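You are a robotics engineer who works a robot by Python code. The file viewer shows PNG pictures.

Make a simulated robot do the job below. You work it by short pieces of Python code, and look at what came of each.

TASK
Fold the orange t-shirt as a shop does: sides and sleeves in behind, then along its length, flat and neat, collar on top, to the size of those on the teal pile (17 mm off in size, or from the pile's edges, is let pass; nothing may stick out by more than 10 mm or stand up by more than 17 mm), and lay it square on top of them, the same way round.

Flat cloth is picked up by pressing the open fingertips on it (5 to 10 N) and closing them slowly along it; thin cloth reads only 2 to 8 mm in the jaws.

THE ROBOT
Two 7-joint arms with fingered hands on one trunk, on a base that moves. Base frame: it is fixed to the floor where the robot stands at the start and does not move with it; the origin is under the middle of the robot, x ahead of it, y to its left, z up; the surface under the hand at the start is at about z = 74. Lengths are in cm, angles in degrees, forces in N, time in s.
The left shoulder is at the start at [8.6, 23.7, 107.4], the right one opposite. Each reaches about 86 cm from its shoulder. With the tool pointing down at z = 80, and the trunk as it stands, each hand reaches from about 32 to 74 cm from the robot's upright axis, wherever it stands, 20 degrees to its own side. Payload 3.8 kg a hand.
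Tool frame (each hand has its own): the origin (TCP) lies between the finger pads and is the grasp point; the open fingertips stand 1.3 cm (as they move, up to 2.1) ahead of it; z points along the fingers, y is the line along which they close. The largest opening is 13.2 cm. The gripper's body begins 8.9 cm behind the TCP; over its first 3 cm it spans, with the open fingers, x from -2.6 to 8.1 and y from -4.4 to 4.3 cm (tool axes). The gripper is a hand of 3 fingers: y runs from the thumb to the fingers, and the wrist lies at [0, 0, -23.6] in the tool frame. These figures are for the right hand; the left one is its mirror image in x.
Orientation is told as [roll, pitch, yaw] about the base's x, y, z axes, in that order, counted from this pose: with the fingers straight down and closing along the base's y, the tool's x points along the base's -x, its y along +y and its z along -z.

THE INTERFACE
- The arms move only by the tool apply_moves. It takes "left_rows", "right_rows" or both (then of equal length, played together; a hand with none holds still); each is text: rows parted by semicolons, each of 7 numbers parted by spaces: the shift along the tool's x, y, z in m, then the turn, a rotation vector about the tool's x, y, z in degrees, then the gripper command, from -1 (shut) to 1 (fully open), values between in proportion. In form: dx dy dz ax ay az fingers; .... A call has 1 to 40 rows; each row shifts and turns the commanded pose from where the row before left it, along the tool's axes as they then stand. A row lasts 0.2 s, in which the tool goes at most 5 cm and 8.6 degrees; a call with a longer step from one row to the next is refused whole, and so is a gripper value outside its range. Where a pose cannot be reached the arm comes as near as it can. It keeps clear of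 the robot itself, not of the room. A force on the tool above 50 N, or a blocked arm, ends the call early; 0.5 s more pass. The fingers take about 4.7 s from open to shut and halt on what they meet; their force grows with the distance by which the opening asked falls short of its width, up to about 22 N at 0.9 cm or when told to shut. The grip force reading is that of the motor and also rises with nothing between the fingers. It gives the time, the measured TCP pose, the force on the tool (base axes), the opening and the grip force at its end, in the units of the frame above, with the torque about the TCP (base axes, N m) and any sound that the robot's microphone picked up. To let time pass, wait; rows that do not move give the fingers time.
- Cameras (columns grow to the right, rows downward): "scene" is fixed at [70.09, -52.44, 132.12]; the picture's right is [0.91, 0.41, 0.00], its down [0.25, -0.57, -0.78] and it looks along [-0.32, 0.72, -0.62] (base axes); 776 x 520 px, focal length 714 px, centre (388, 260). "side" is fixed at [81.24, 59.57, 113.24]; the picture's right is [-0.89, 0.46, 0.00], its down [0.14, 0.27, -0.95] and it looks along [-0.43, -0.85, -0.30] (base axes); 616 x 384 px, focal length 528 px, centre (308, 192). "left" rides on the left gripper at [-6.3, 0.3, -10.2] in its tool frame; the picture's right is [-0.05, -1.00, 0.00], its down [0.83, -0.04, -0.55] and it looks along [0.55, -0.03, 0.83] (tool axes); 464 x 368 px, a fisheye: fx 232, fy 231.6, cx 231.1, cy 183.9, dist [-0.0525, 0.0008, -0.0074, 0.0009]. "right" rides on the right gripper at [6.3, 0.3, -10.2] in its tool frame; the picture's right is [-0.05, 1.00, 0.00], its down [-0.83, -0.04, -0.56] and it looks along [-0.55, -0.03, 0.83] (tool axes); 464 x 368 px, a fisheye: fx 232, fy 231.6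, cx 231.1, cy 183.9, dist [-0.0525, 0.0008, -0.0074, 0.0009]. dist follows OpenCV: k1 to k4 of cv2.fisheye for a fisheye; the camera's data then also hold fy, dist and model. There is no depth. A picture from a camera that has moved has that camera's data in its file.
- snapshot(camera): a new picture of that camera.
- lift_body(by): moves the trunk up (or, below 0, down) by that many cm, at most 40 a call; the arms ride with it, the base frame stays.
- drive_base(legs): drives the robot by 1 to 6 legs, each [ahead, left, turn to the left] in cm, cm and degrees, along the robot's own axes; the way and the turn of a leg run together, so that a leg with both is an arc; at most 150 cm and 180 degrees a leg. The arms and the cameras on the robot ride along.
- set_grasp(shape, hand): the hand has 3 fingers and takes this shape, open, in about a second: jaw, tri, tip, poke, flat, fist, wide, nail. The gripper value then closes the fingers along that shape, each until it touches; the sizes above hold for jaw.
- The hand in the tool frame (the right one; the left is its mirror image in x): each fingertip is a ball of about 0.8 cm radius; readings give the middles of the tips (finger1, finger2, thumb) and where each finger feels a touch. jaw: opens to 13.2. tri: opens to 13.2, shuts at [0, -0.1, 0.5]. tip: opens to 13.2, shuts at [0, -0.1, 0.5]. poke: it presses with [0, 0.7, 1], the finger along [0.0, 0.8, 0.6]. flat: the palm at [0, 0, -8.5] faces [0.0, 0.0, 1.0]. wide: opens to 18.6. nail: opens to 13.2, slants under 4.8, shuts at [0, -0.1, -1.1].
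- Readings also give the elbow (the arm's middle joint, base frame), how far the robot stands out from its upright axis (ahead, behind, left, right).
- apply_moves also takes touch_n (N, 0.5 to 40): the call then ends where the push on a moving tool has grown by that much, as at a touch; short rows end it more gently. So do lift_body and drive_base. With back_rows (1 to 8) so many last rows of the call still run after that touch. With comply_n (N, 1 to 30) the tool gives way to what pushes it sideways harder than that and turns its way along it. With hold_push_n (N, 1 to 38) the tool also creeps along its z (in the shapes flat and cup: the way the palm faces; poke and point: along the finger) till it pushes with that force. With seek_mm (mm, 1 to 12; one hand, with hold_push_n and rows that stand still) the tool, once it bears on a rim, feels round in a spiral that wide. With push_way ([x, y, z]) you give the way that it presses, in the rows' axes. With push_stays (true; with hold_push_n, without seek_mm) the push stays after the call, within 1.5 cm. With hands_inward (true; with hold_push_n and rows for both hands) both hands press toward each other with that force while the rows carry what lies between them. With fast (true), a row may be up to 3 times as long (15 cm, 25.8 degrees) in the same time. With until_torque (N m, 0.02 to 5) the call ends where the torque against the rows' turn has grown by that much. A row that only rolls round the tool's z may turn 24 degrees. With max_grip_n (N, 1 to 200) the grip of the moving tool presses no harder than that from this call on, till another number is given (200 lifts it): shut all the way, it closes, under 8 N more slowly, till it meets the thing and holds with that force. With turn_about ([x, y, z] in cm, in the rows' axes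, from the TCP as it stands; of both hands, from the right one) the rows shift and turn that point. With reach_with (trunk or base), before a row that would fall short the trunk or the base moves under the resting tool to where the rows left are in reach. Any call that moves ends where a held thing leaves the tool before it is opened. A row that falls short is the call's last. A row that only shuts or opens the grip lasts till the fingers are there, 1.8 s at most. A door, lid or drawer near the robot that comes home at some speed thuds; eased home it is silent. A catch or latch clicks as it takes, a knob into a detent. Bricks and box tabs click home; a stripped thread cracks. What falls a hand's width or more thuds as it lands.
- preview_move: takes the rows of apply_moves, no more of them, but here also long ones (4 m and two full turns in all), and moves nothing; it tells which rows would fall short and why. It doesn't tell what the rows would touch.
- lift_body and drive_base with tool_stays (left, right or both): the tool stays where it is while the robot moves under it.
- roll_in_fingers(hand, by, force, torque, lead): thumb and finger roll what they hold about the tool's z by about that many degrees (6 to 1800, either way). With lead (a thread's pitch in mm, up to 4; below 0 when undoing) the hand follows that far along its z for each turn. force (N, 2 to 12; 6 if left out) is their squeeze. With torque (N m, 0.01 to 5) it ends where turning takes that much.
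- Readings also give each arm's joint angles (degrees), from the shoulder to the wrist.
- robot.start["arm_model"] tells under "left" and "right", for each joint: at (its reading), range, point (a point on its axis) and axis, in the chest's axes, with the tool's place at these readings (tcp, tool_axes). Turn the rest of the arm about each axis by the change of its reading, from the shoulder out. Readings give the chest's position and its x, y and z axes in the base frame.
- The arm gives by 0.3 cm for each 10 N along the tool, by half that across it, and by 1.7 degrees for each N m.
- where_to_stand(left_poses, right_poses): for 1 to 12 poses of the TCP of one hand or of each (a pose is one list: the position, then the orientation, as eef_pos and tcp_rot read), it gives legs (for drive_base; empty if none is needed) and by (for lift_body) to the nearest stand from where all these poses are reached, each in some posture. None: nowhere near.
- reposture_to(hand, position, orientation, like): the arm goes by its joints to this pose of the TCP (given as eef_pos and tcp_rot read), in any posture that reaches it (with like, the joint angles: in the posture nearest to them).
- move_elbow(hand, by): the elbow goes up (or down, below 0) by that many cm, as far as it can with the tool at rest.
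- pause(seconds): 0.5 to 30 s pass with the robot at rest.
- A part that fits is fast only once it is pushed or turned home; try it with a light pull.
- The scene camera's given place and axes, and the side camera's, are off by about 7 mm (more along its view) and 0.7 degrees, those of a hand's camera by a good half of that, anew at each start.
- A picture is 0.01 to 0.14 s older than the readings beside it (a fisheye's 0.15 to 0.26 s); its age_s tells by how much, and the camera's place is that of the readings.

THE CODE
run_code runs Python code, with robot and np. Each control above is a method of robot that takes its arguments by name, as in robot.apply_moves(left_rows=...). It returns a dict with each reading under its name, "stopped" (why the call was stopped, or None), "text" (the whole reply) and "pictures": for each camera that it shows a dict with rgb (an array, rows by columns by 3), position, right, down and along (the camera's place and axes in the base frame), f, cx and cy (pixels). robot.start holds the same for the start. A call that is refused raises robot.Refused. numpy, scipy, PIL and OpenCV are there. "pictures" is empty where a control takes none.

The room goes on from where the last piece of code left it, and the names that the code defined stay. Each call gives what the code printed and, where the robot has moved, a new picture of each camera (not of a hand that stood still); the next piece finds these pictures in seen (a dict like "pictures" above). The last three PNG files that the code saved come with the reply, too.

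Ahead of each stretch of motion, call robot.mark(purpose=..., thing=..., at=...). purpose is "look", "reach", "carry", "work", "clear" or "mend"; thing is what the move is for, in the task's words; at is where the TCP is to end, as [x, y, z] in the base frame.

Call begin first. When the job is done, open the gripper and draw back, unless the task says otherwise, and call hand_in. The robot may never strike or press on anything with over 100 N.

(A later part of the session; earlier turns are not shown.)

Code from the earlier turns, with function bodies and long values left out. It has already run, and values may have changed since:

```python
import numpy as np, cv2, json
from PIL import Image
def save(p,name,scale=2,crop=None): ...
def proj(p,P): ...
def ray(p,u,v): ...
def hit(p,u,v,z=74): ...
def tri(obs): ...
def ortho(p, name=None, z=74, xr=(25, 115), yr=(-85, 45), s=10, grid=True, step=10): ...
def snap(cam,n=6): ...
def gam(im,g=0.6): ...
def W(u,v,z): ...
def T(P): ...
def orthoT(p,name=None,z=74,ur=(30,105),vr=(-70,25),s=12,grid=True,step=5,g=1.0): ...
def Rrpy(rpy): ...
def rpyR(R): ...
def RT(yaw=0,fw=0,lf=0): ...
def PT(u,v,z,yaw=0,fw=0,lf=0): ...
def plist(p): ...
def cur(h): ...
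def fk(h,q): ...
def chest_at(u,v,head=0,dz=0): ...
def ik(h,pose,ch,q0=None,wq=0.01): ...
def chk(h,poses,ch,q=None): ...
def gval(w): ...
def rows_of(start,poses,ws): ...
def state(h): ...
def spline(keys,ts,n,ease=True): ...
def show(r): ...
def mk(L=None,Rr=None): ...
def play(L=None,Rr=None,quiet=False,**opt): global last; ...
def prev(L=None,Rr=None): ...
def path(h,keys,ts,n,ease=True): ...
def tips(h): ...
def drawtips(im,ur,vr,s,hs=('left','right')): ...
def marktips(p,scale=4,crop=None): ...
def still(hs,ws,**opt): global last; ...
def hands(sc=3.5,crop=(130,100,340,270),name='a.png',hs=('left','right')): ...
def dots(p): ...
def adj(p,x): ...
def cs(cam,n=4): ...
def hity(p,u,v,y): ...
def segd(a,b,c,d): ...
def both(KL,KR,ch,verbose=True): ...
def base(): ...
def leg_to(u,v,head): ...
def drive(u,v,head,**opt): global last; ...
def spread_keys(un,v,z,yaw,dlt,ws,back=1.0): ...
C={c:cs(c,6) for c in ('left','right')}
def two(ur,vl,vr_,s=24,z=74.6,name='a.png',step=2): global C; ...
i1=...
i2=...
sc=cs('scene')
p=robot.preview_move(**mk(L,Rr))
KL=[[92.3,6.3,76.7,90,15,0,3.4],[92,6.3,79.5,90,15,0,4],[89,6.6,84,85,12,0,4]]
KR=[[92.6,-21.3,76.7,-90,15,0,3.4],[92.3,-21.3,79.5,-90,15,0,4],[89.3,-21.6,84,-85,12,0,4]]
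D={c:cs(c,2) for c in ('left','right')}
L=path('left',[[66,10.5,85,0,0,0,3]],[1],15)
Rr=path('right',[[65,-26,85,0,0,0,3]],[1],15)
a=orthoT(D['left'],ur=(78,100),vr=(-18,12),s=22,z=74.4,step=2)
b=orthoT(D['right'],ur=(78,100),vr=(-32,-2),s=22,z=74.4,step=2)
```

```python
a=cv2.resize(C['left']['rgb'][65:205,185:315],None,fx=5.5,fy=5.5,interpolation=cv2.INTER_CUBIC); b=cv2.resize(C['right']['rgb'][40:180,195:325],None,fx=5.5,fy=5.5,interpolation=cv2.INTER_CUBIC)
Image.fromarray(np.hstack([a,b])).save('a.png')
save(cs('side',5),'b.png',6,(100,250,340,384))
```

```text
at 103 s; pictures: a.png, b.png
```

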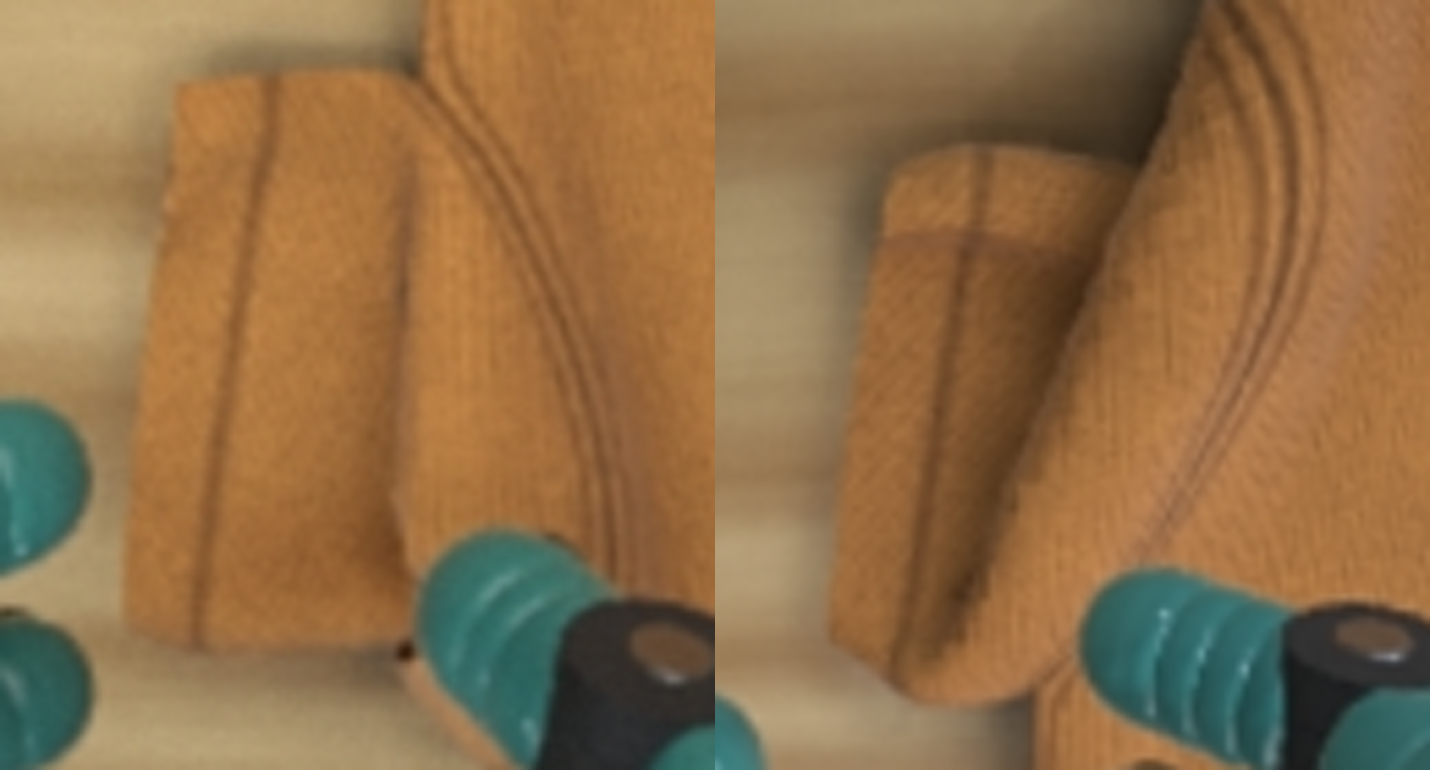

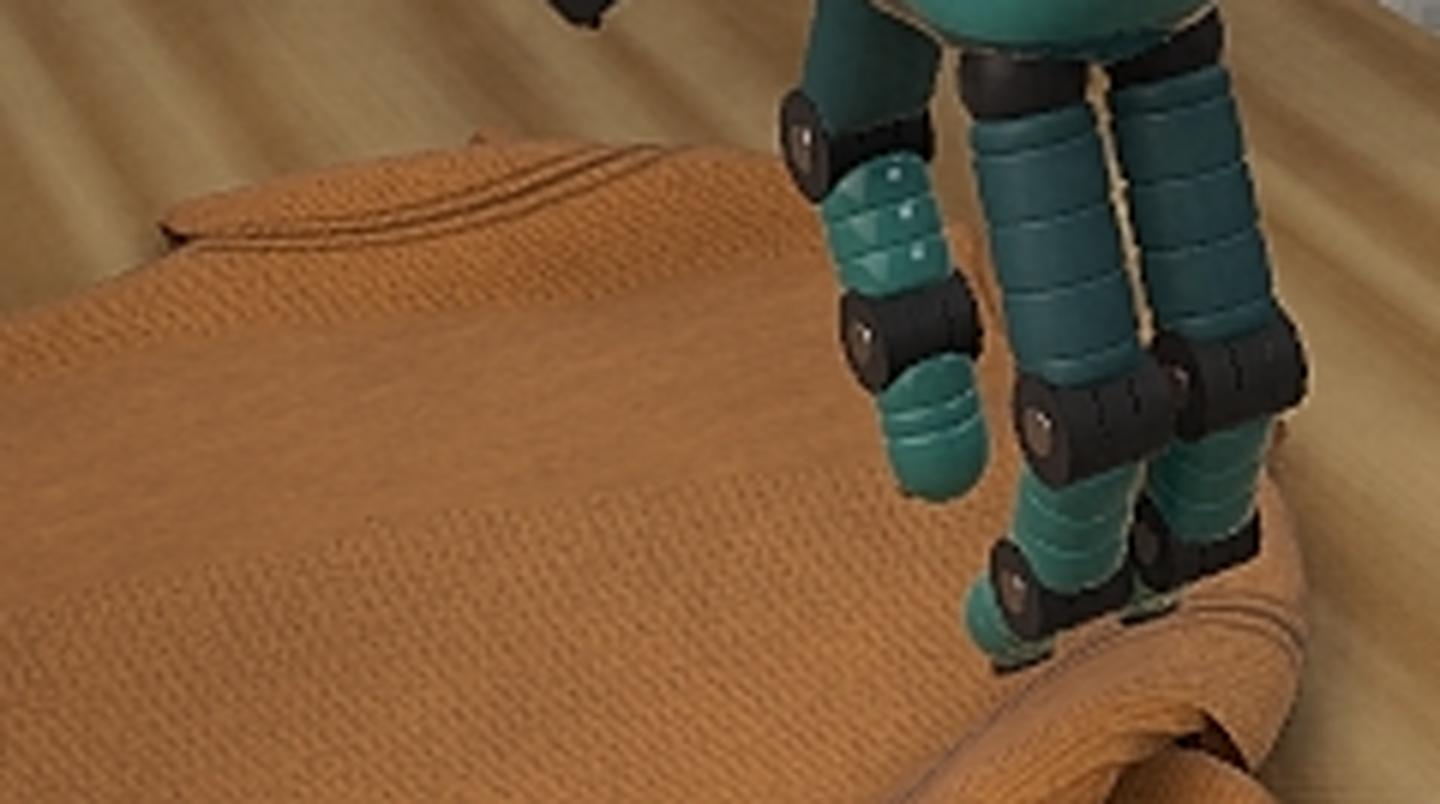

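```python
L=path('left',[[61.8,11.5,79,0,0,0,2.5],[61.4,11.3,77,0,0,0,2.4],[61.4,10.7,76.1,0,0,0,2.4]],[7,10,13],13)
Rr=path('right',[[62.3,-26.5,79,-11,0,0,2.2],[62.1,-26.3,77,-11,0,0,2.1],[62.1,-25.1,76.1,-11,0,0,2.1]],[7,10,13],13)
r=play(L,Rr,quiet=True)
r=still(('left','right'),{'left':[2.4]*6,'right':[2.1]*6},hold_push_n=7)
hands(4,(150,100,320,260))
```

```text
t 107.4 stopped None
  left [61.4 10.6 75.4  0.1 -0.1 -0.4] w 2.55 gf 0.1 F [-0.8, -0.3, 7.5] q [95, 68, -78, 120, -99, 77, -15]
  right [ 62.1 -24.9  75.6 -11.    0.2   0.7] w 2.04 gf 0.1 F [1.8, 0.4, 6.5] q [83, 64, -62, 117, 77, -87, -9]
   > stops so far: 1
at 107 s; pictures: scene, right, left, side, a.png
```

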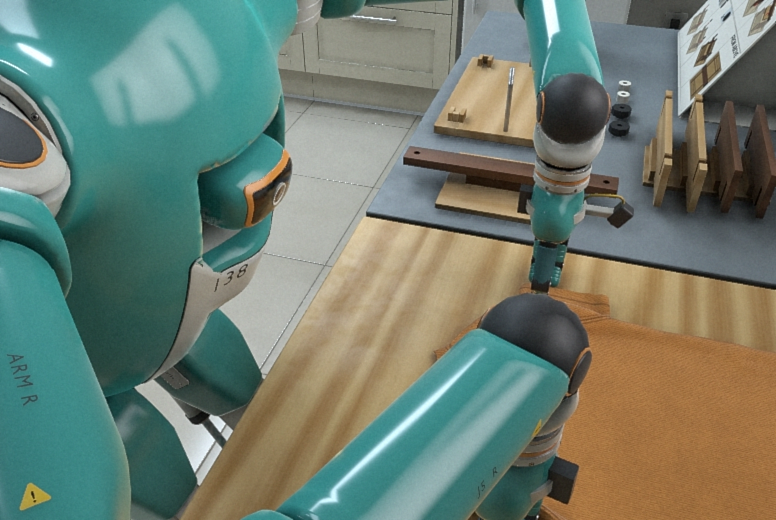

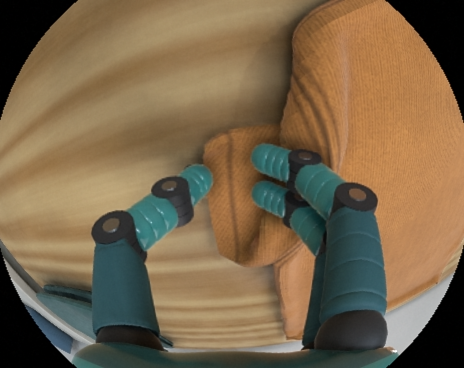

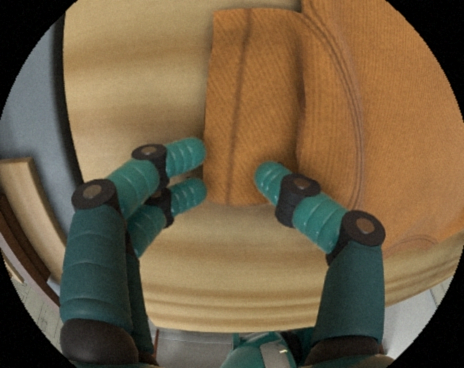

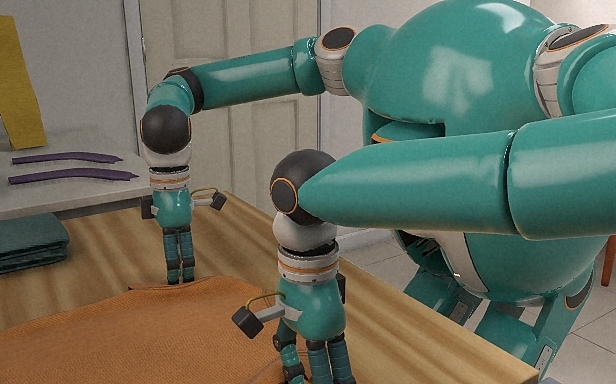

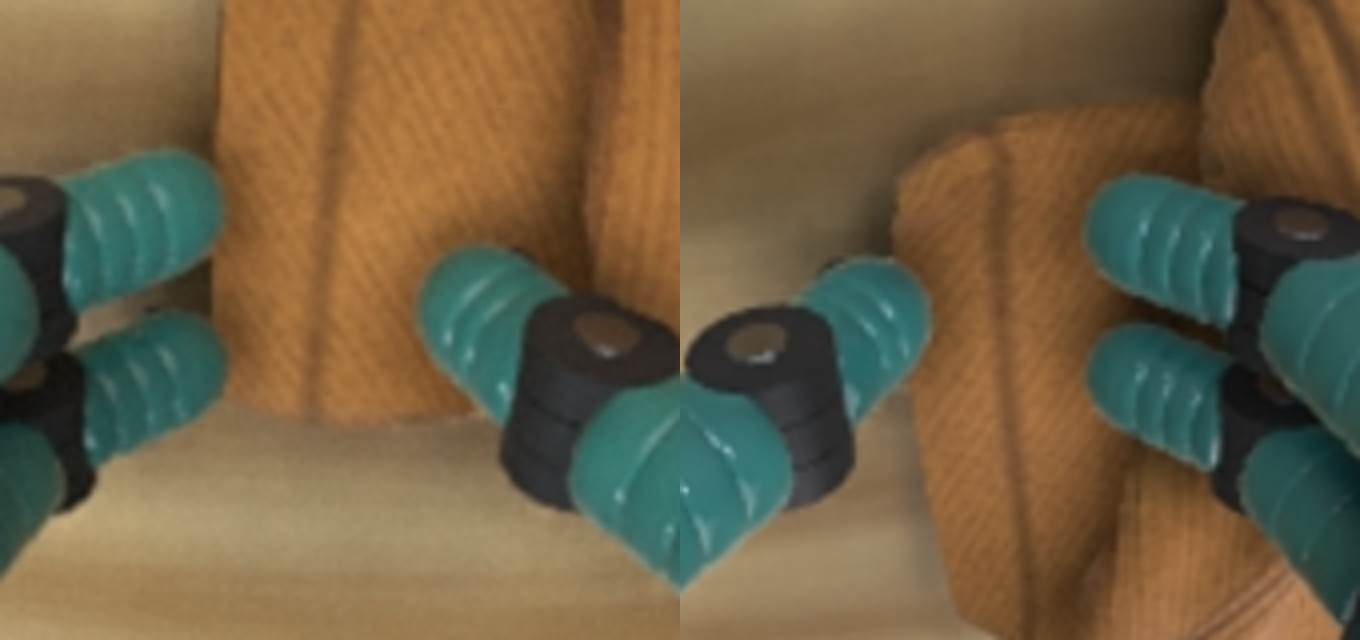

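```python
r=still(('left','right'),{'left':list(np.linspace(2.1,0,8))+[0],'right':list(np.linspace(1.85,0,8))+[0]},hold_push_n=7)
hands(4,(150,100,320,260),'b.png')
robot.mark(purpose='work',thing='sleeves of the orange t-shirt: spread them',at=[float(x) for x in W(61,-29.6,77.5)])
if min(r['left_gripper_width'],r['right_gripper_width'])>0.25:
    L=path('left',[[61.3,11.3,77.6,-3,0,0,0],[61,14.4,78,-25,0,0,0]],[3,10],10)
    Rr=path('right',[[61.9,-25.7,77.6,-6,0,0,0],[61,-29.6,78,26,0,0,0]],[3,10],10)
    r=play(L,Rr)
```

```text
t 110.8 stopped None
  left [61.3 10.6 75.2  0.1 -0.1 -0.2] w 0.69 gf 22.4 F [-0.3, -0.2, 7.5] q [95, 68, -78, 120, -99, 77, -15]
  right [ 62.1 -24.9  75.4 -11.    0.1   0.6] w 0.48 gf 21.8 F [1.1, 0.9, 7.0] q [83, 64, -62, 117, 77, -87, -9]
   > left_touch: [[-1.24, 0.55, 1.31], -, -]
   > stops so far: 1
t 113.1 stopped None
  left [ 61.1  14.5  77.8 -25.1  -0.3   0.1] w 0.63 gf 21.8 F [0.0, 0.0, 0.0] q [96, 76, -77, 122, -95, 78, -45]
  right [ 61.  -29.7  77.8  26.   -0.4  -0.3] w 0.21 gf 22.0 F [1.0, 0.4, 0.4] q [83, 73, -60, 121, 82, -86, -50]
   > stops so far: 1
at 113 s; pictures: scene, right, left, side, b.png
```

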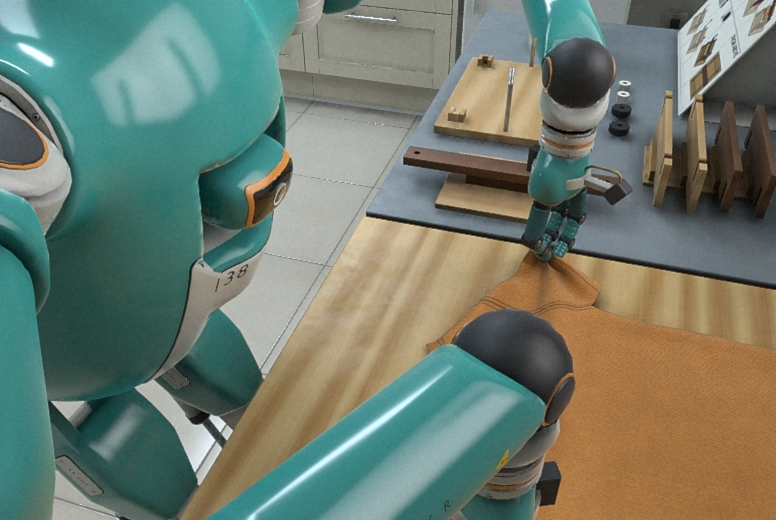

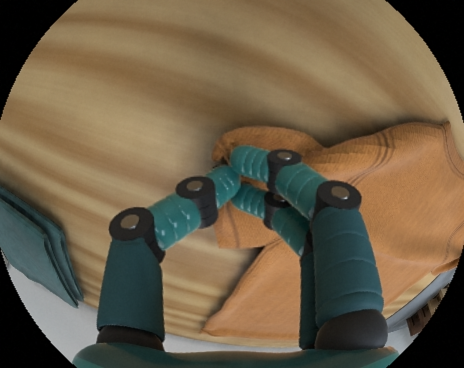

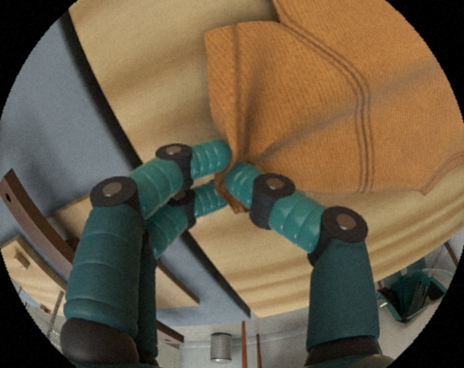

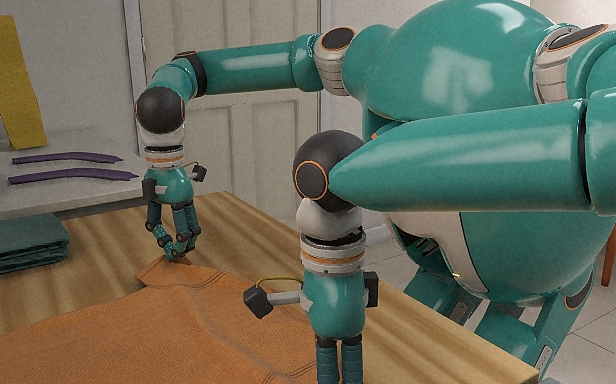

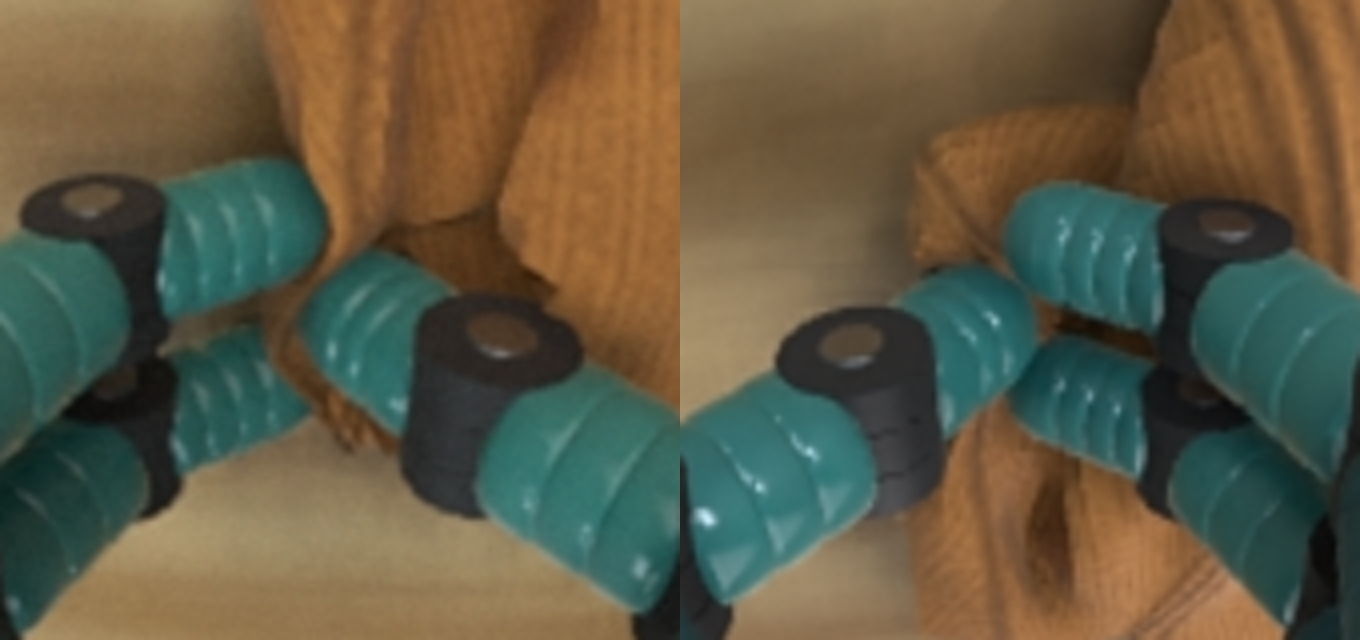

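```python
two((46,76),(-8,22),(-38,-8),z=74.8)
save(C['right'],'b.png',5,(180,100,464,300))
save(cs('side',4),'c.png',7,(110,210,290,320))
```

```text
at 117 s; pictures: a.png, b.png, c.png
```

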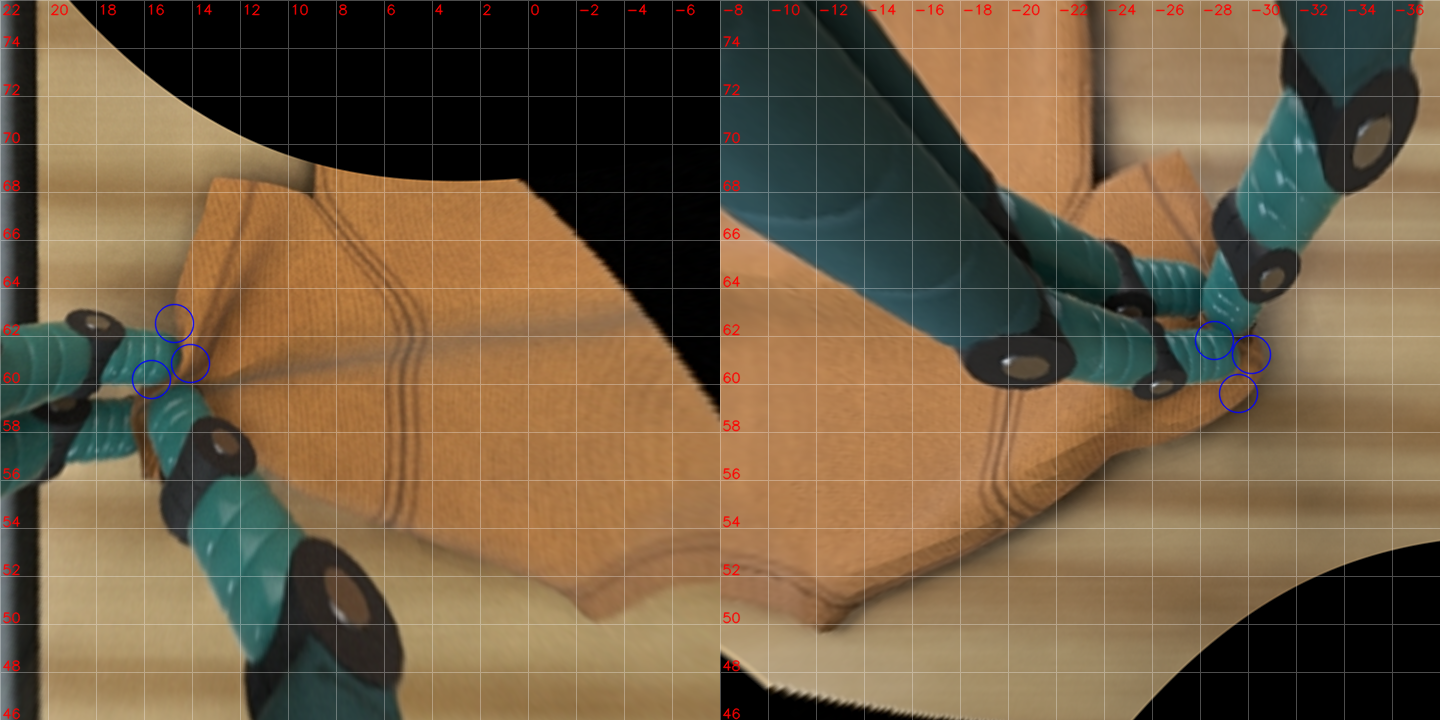

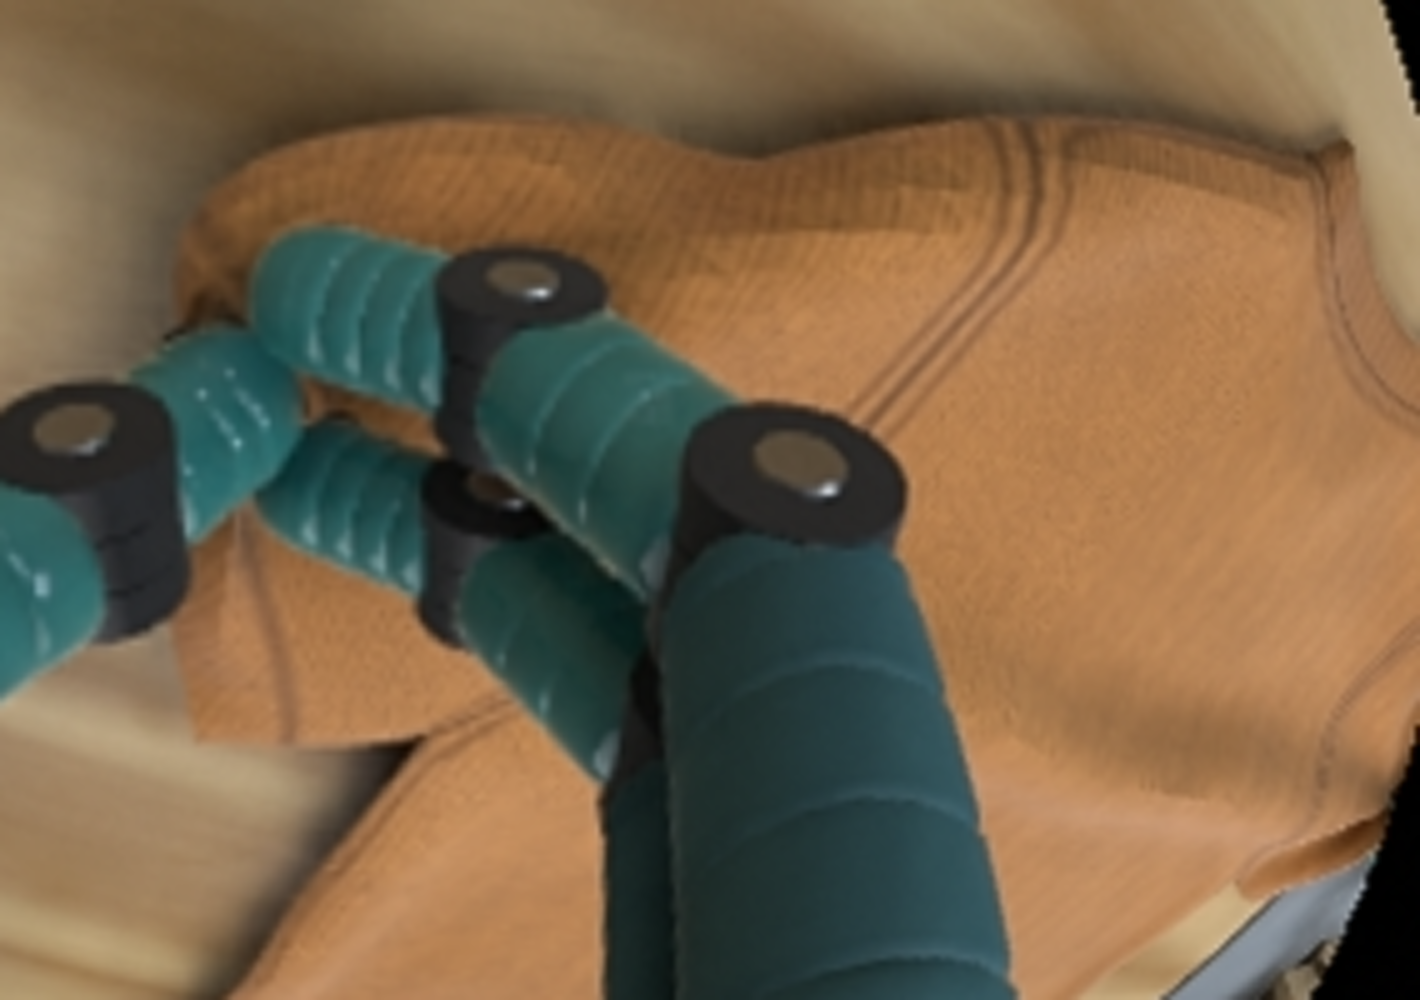

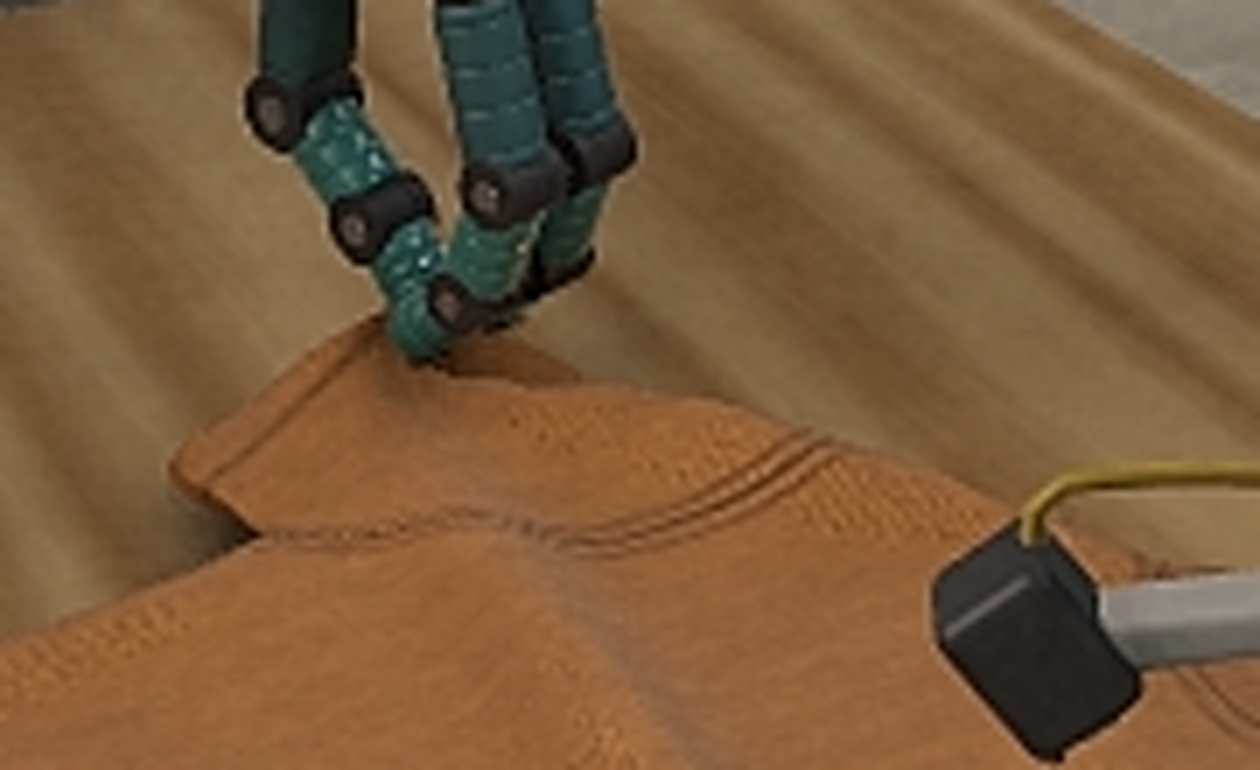

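```python
v0=-7.3
def foldkeys(uc,sg=1,lean=30,fwf=12):
    far=[[uc+41.8,v0+sg*14.6,75.5,0,0,0],[uc+41.8,v0+sg*9,81,0,fwf/2,sg*lean/2],[uc+41.8,v0+sg*2.5,77.5,0,fwf,sg*lean]]
    near=[[uc+14,v0+sg*22,75.5,0,0,0],[uc+14,v0+sg*9,86,0,0,sg*lean/2],[uc+14,v0-sg*4.5,77.5,0,0,sg*lean]]
    return far,near
for uc in (50,47):
  far,near=foldkeys(uc)
  for head in (-12,-20,-28):
    a=np.radians(abs(head)); ub=35.6-(17.7*np.cos(a)+14*np.sin(a))
    for vb in (0,5,10,15):
        o=both(far,near,chest_at(ub,vb,head),False)
        print(uc,head,'ub %.1f'%ub,vb,'errL',np.round(o[:,0],1),'errR',np.round(o[:,1],1),'gap',np.round(o[:,2]))
```

```text
50 -12 ub 15.4 0 errL [1.7 2.2 4.9] errR [0. 0. 0.] gap [ 4.  9. 18.]
50 -12 ub 15.4 5 errL [2.5 3.5 6.6] errR [0. 0. 0.] gap [ 4. 10. 18.]
50 -12 ub 15.4 10 errL [3.5 5.  8.5] errR [0. 0. 0.] gap [ 5. 12. 19.]
50 -12 ub 15.4 15 errL [ 4.7  6.6 10.6] errR [0. 0. 0.] gap [ 6. 13. 20.]
50 -20 ub 14.2 0 errL [0.5 0.8 3.4] errR [1.5 0.  0. ] gap [ 4.  8. 17.]
50 -20 ub 14.2 5 errL [1.2 2.  5.1] errR [0. 0. 0.] gap [ 4. 10. 18.]
50 -20 ub 14.2 10 errL [2.1 3.5 6.9] errR [0. 0. 0.] gap [ 4. 11. 19.]
50 -20 ub 14.2 15 errL [3.3 5.1 8.9] errR [0. 0. 0.] gap [ 6. 13. 20.]
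50 -28 ub 13.4 0 errL [0.  0.  1.7] errR [4.2 0.  0. ] gap [ 9. 12. 17.]
50 -28 ub 13.4 5 errL [0.  0.4 3.3] errR [2. 0. 0.] gap [ 6.  9. 18.]
50 -28 ub 13.4 10 errL [0.6 1.8 5.2] errR [0.1 0.  0. ] gap [ 4. 11. 19.]
50 -28 ub 13.4 15 errL [1.7 3.4 7.1] errR [0. 0. 0.] gap [ 5. 12. 20.]
47 -12 ub 15.4 0 errL [0.  0.5 3.3] errR [0. 0. 0.] gap [ 4.  9. 18.]
47 -12 ub 15.4 5 errL [0.7 1.8 5.1] errR [0. 0. 0.] gap [ 4. 11. 19.]
47 -12 ub 15.4 10 errL [1.8 3.4 7.1] errR [0. 0. 0.] gap [ 5. 12. 19.]
47 -12 ub 15.4 15 errL [3.  5.1 9.2] errR [0. 0. 0.] gap [ 6. 13. 20.]
47 -20 ub 14.2 0 errL [0.  0.  1.8] errR [0.3 0.  0. ] gap [ 7. 14. 18.]
47 -20 ub 14.2 5 errL [0.  0.4 3.6] errR [0. 0. 0.] gap [ 6. 10. 19.]
47 -20 ub 14.2 10 errL [0.4 1.9 5.5] errR [0. 0. 0.] gap [ 5. 12. 19.]
47 -20 ub 14.2 15 errL [1.6 3.5 7.6] errR [0. 0. 0.] gap [ 6. 13. 20.]
47 -28 ub 13.4 0 errL [0.  0.  0.1] errR [3. 0. 0.] gap [11. 16. 18.]
47 -28 ub 13.4 5 errL [0.  0.  1.9] errR [0.6 0.  0. ] gap [10. 15. 18.]
47 -28 ub 13.4 10 errL [0.  0.2 3.7] errR [0. 0. 0.] gap [ 9. 12. 19.]
47 -28 ub 13.4 15 errL [0.  1.8 5.7] errR [0. 0. 0.] gap [ 7. 13. 20.]
at 117 s; pictures: none, as the robot has not moved
```

```python
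def dense(K,n): 
    K=np.array(K,float); return spline(K,np.arange(len(K)),n,False)
def pv(L,Rr,n=330):
    t=robot.preview_move(**mk(L,Rr))['text']; t='\n'.join(l for l in t.split('\n') if 'fingertips' not in l); print('  ',t[:n*2]); return t
b=base()
for uc in (39,41,43):
    far,near=foldkeys(uc,1,30,8)
    print(uc,'left fold'); both(far,near,chest_at(*b))
    f=[k+[2.5] for k in far]; n_=[k+[2.5] for k in near]
    L=[[70,12,86,-10,0,0,3],[f[0][0],f[0][1],82,0,0,0,3],[f[0][0],f[0][1],80,0,0,0,3]]+f
    Rr=[[58,-20,86,10,0,0,3],[n_[0][0],-3,84,0,0,0,3],[n_[0][0],n_[0][1],80,0,0,0,3]]+n_
    pv(L,Rr)
    far,near=foldkeys(uc,-1,30,8)
    f=[k+[2.5] for k in far]; n_=[k+[2.5] for k in near]
    Rr=[[70,-27,86,10,0,0,3],[f[0][0],f[0][1],82,0,0,0,3],[f[0][0],f[0][1],80,0,0,0,3]]+f
    L=[[58,5,86,-10,0,0,3],[n_[0][0],-12,84,0,0,0,3],[n_[0][0],n_[0][1],80,0,0,0,3]]+n_
    print(uc,'right fold'); pv(L,Rr)
```

```text
39 left fold
  L [  94   40  -57   65 -107   91  -47] 0.0 R [103  -3 -70  75  69 -95   6] 0.0 gap 9
  L [ 105   29  -64   60 -114  102  -39] 0.0 R [ 95  26 -53 118  76 -99  13] 0.0 gap 18
  L [ 110    4  -74   28 -123   99  -42] 0.0 R [ 62  56 -44 134  72 -75 -11] 0.0 gap 21
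   every row is in reach
39 right fold
   every row is in reach
41 left fold
  L [  96   37  -58   57 -107   90  -52] 0.0 R [104  -3 -69  71  69 -94   2] 0.0 gap 8
  L [ 107   26  -65   52 -114   99  -43] 0.0 R [ 95  27 -53 114  76 -98  10] 0.0 gap 16
  L [ 113   -3  -77   11 -121   93  -50] 0.6 R [ 63  55 -43 130  73 -75 -14] 0.0 gap 18
   left hand would fall short: row 6 (row 6: the arm is stretched; short by 1.2 cm and 2.0 degrees; the last pose is in reach with the trunk moved by -5.0 cm; with reach_with the robot looks for a place from which the rows are in reach)
41 right fold
   left hand would fall short: row 3 (row 3: the arm would meet the other arm; short by 1.0 cm and 0.0 degrees; another posture of the arm reaches the last pose; with reach_with the robot looks for a place from which the rows are in reach)
right hand would fall short: row 6 (row 6: the arm is stretched; short by 1.3 cm and 3.0 degrees; the last pose is in reach with the trunk moved by -5.0 cm; with reach_with the robot looks for a place from which the rows are in reach)
43 left fold
  L [  99   33  -59   46 -107   89  -57] 0.0 R [105  -3 -69  67  70 -93  -1] 0.0 gap 6
  L [ 109   22  -66   40 -115   97  -49] 0.0 R [ 96  27 -53 111  76 -97   6] 0.0 gap 14
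  L [ 113   -2  -80   11 -118   91  -51] 1.6 R [ 65  54 -43 126  75 -75 -16] 0.0 gap 18
   left hand would fall short: row 6 (row 6: the arm is stretched; short by 3.6 cm and 8.0 degrees; the last pose is in reach with the trunk moved by -10.0 cm; with reach_with the robot looks for a place from which the rows are in reach)
43 right fold
   left hand would fall short: row 3, 4, 5 (row 3: the arm would meet the other arm; short by 3.9 cm and 0.0 degrees; another posture of the arm reaches the last pose; with reach_with the robot looks for a place from which the rows are in reach)
right hand would fall short: row 4, 6 (row 4: the arm would meet the other arm; short by 1.1 cm and 0.0 degrees; the last pose is in reach with the trunk moved by -15.0 cm; with reach_with the robot looks for a place from which the rows are in reach)
at 120 s; pictures: scene, side
```

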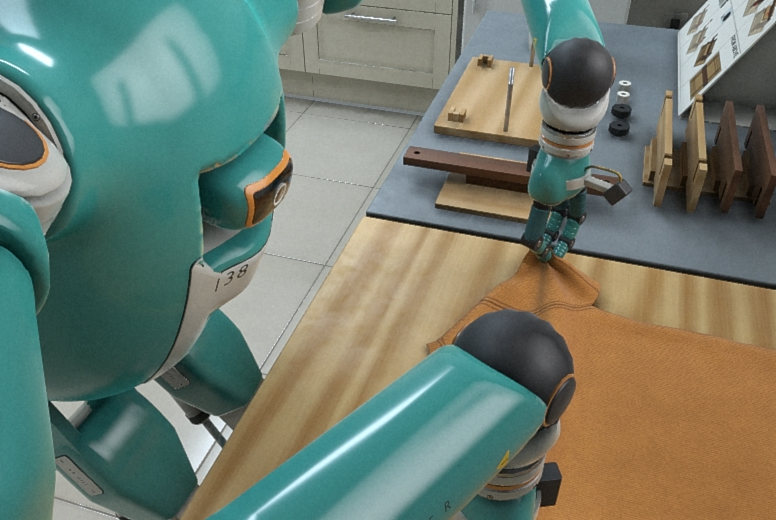

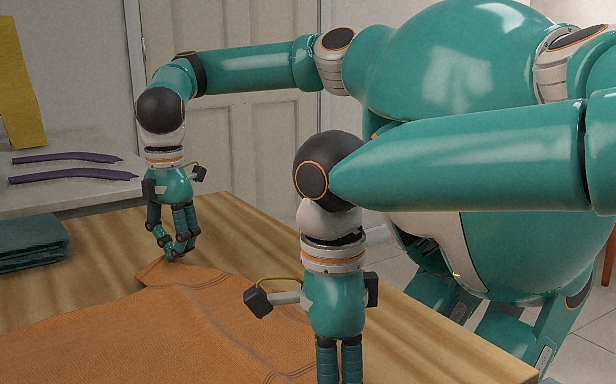

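```python
robot.mark(purpose='work',thing='orange t-shirt: draw it nearer',at=[float(x) for x in W(49,-29.3,76.8)])
pv([[49,15,76.8,-25,0,0,0]],[[49,-29.3,76.8,26,0,0,0]])
L=path('left',[[59.5,14.7,77,-25,0,0,0],[55,14.8,76.9,-25,0,0,0]],[2,6],8)
Rr=path('right',[[59.5,-29.6,77,26,0,0,0],[55,-29.5,76.9,26,0,0,0]],[2,6],8)
r=play(L,Rr)
```

```text
left hand would fall short: row 1 (row 1: joint 4 at its end (1 is at the shoulder); short by 1.4 cm and 0.0 degrees; another posture of the arm reaches the last pose; with reach_with the robot looks for a place from which the rows are in reach)
t 122.6 stopped None
  left [ 55.   14.8  76.9 -25.1  -0.1   0.2] w 0.6 gf 22.3 F [-0.1, 0.2, -0.2] q [94, 80, -79, 135, -100, 76, -36]
  right [ 55.  -29.5  76.8  25.8  -0.   -0.2] w 0.21 gf 22.6 F [1.0, 0.2, 0.6] q [78, 78, -60, 133, 79, -85, -42]
   > stops so far: 1
at 123 s; pictures: scene, right, left, side
```

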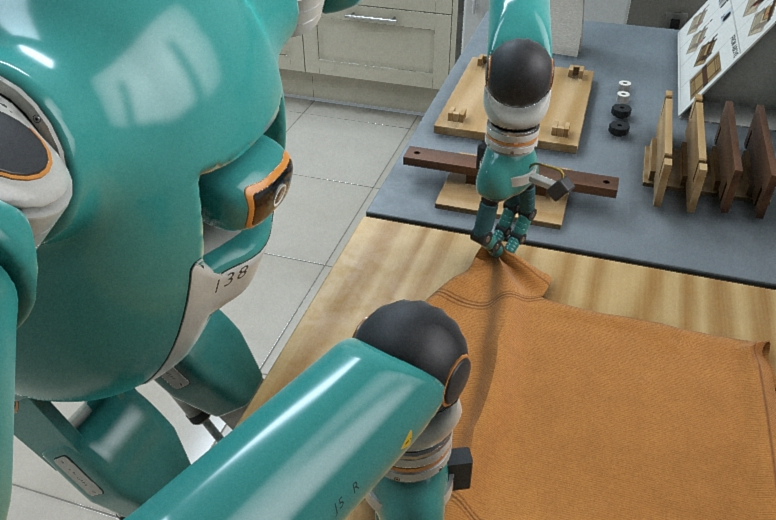

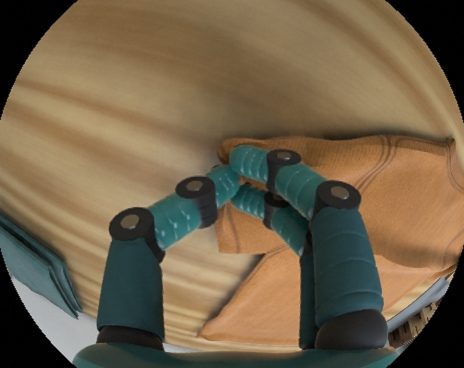

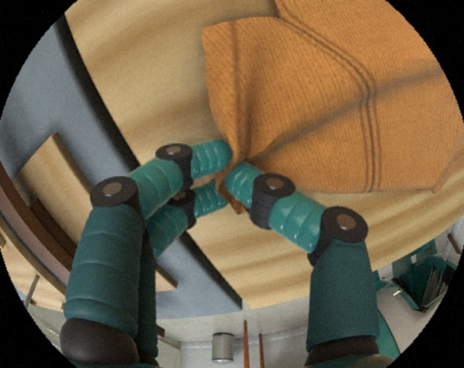

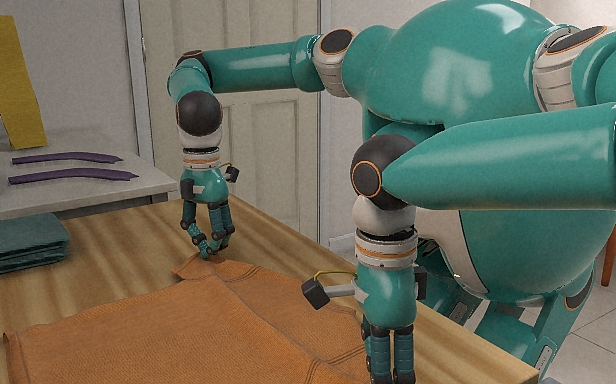

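```python
two((40,70),(-8,22),(-38,-8),z=74.6,s=18,name='b.png')
L=path('left',[[49,15.0,76.7,-25,-9,0,0]],[1],8)
Rr=path('right',[[49,-29.5,76.7,26,-9,0,0]],[1],8)
t=pv(L,Rr)
if 'every row' in t: r=play(L,Rr)
two((35,65),(-8,22),(-38,-8),z=74.6,s=18)
```

```text
every row is in reach
t 127.4 stopped None
  left [ 49.   15.   76.6 -24.9  -8.7  -0.1] w 0.6 gf 22.4 F [0.1, 0.3, 0.1] q [91, 82, -79, 140, -94, 77, -35]
  right [ 49.  -29.5  76.8  26.1  -8.8   0.1] w 0.21 gf 22.3 F [0.9, 0.2, 0.8] q [78, 79, -62, 138, 86, -85, -40]
   > stops so far: 1
at 127 s; pictures: scene, right, left, side, b.png, a.png
```

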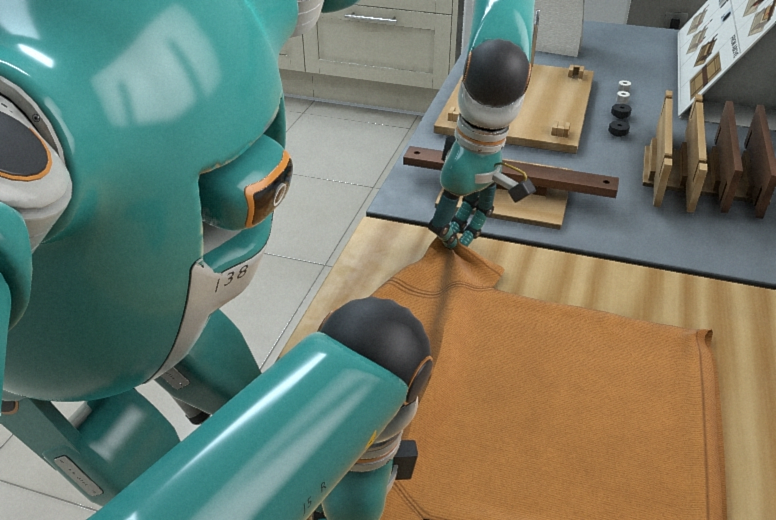

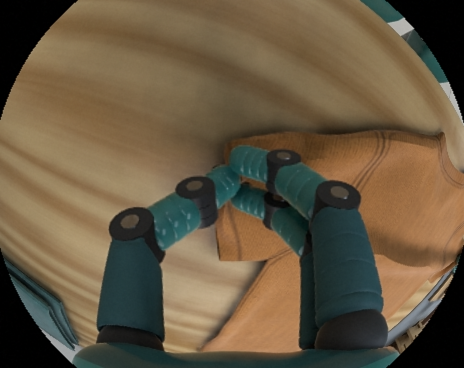

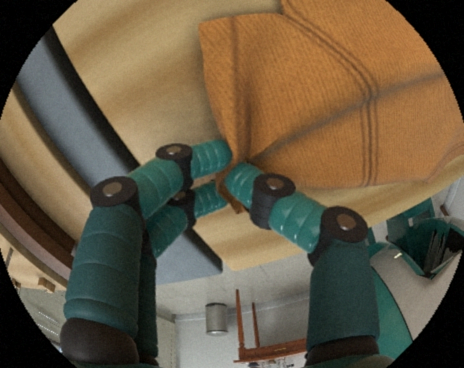

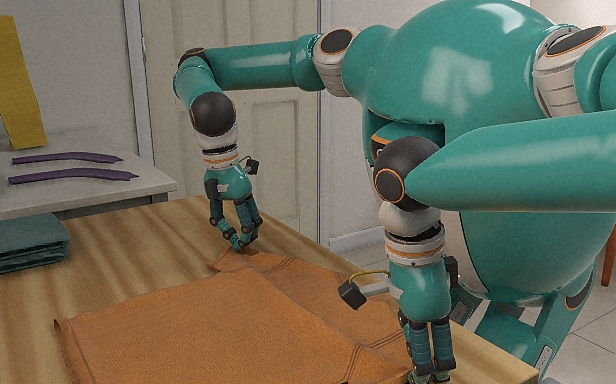

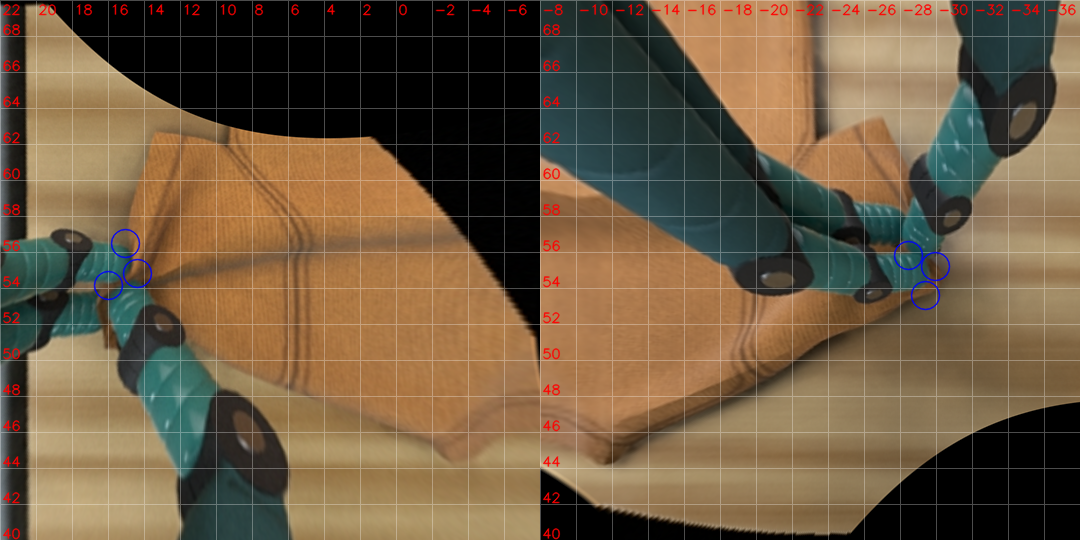

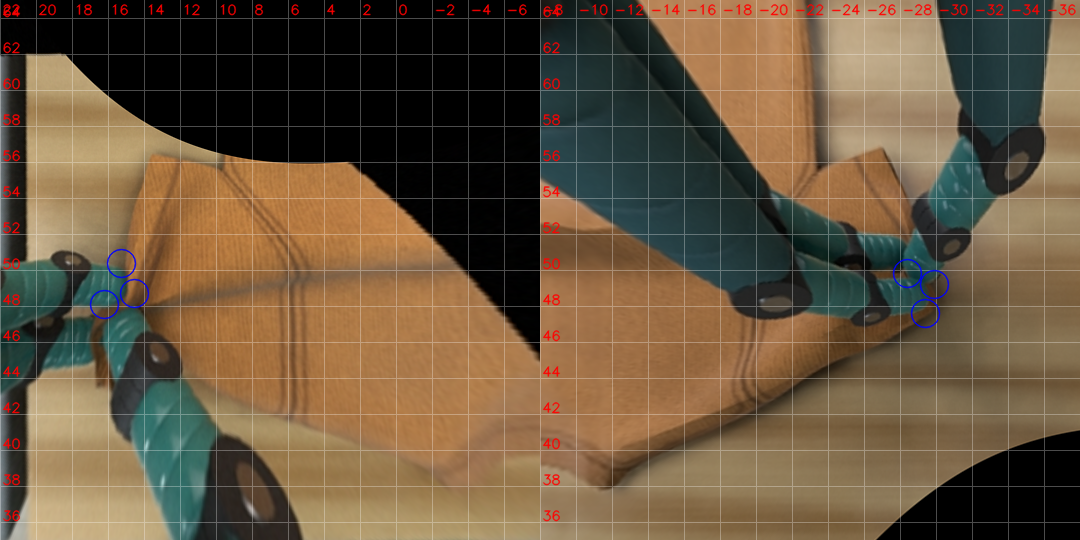

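```python
robot.mark(purpose='clear',thing='sleeves of the orange t-shirt',at=[float(x) for x in W(54,-26,86)])
L=path('left',[[49.2,15.8,76.7,-25,-9,0,3],[50,15.8,80,-25,-9,0,3.2],[57,14,86,-15,-3,0,3],[68,11,87,0,0,0,2.6]],[6,9,14,20],20,ease=False)
Rr=path('right',[[49.2,-30.3,76.7,26,-9,0,3],[50,-30.3,80,26,-9,0,3.2],[53,-28,85,18,-5,0,3],[55,-25,87,10,0,0,2.6]],[6,9,14,20],20,ease=False)
t=pv(L,Rr)
if 'every row' in t: r=play(L,Rr)
E={c:cs(c,4) for c in ('left','right','scene','side')}
ims=[orthoT(E[c],ur=(34,88),vr=(-36,22),s=12,z=74.5) for c in ['left','right','scene','side']]
Image.fromarray(np.vstack([np.hstack(ims[:2]),np.hstack(ims[2:])])).save('a.png')
```

```text
every row is in reach
t 132.0 stopped None
  left [68.1 11.  86.9  0.1 -0.3  0.2] w 2.67 gf 0.0 F [-0.3, 0.1, 0.0] q [108, 68, -74, 106, -84, 88, -26]
  right [ 55.  -25.   87.    9.9  -0.    0.2] w 2.61 gf 0.0 F [0.9, -0.3, 0.5] q [94, 73, -56, 134, 95, -94, -18]
   > stops so far: 1
at 132 s; pictures: scene, right, left, side, a.png
```

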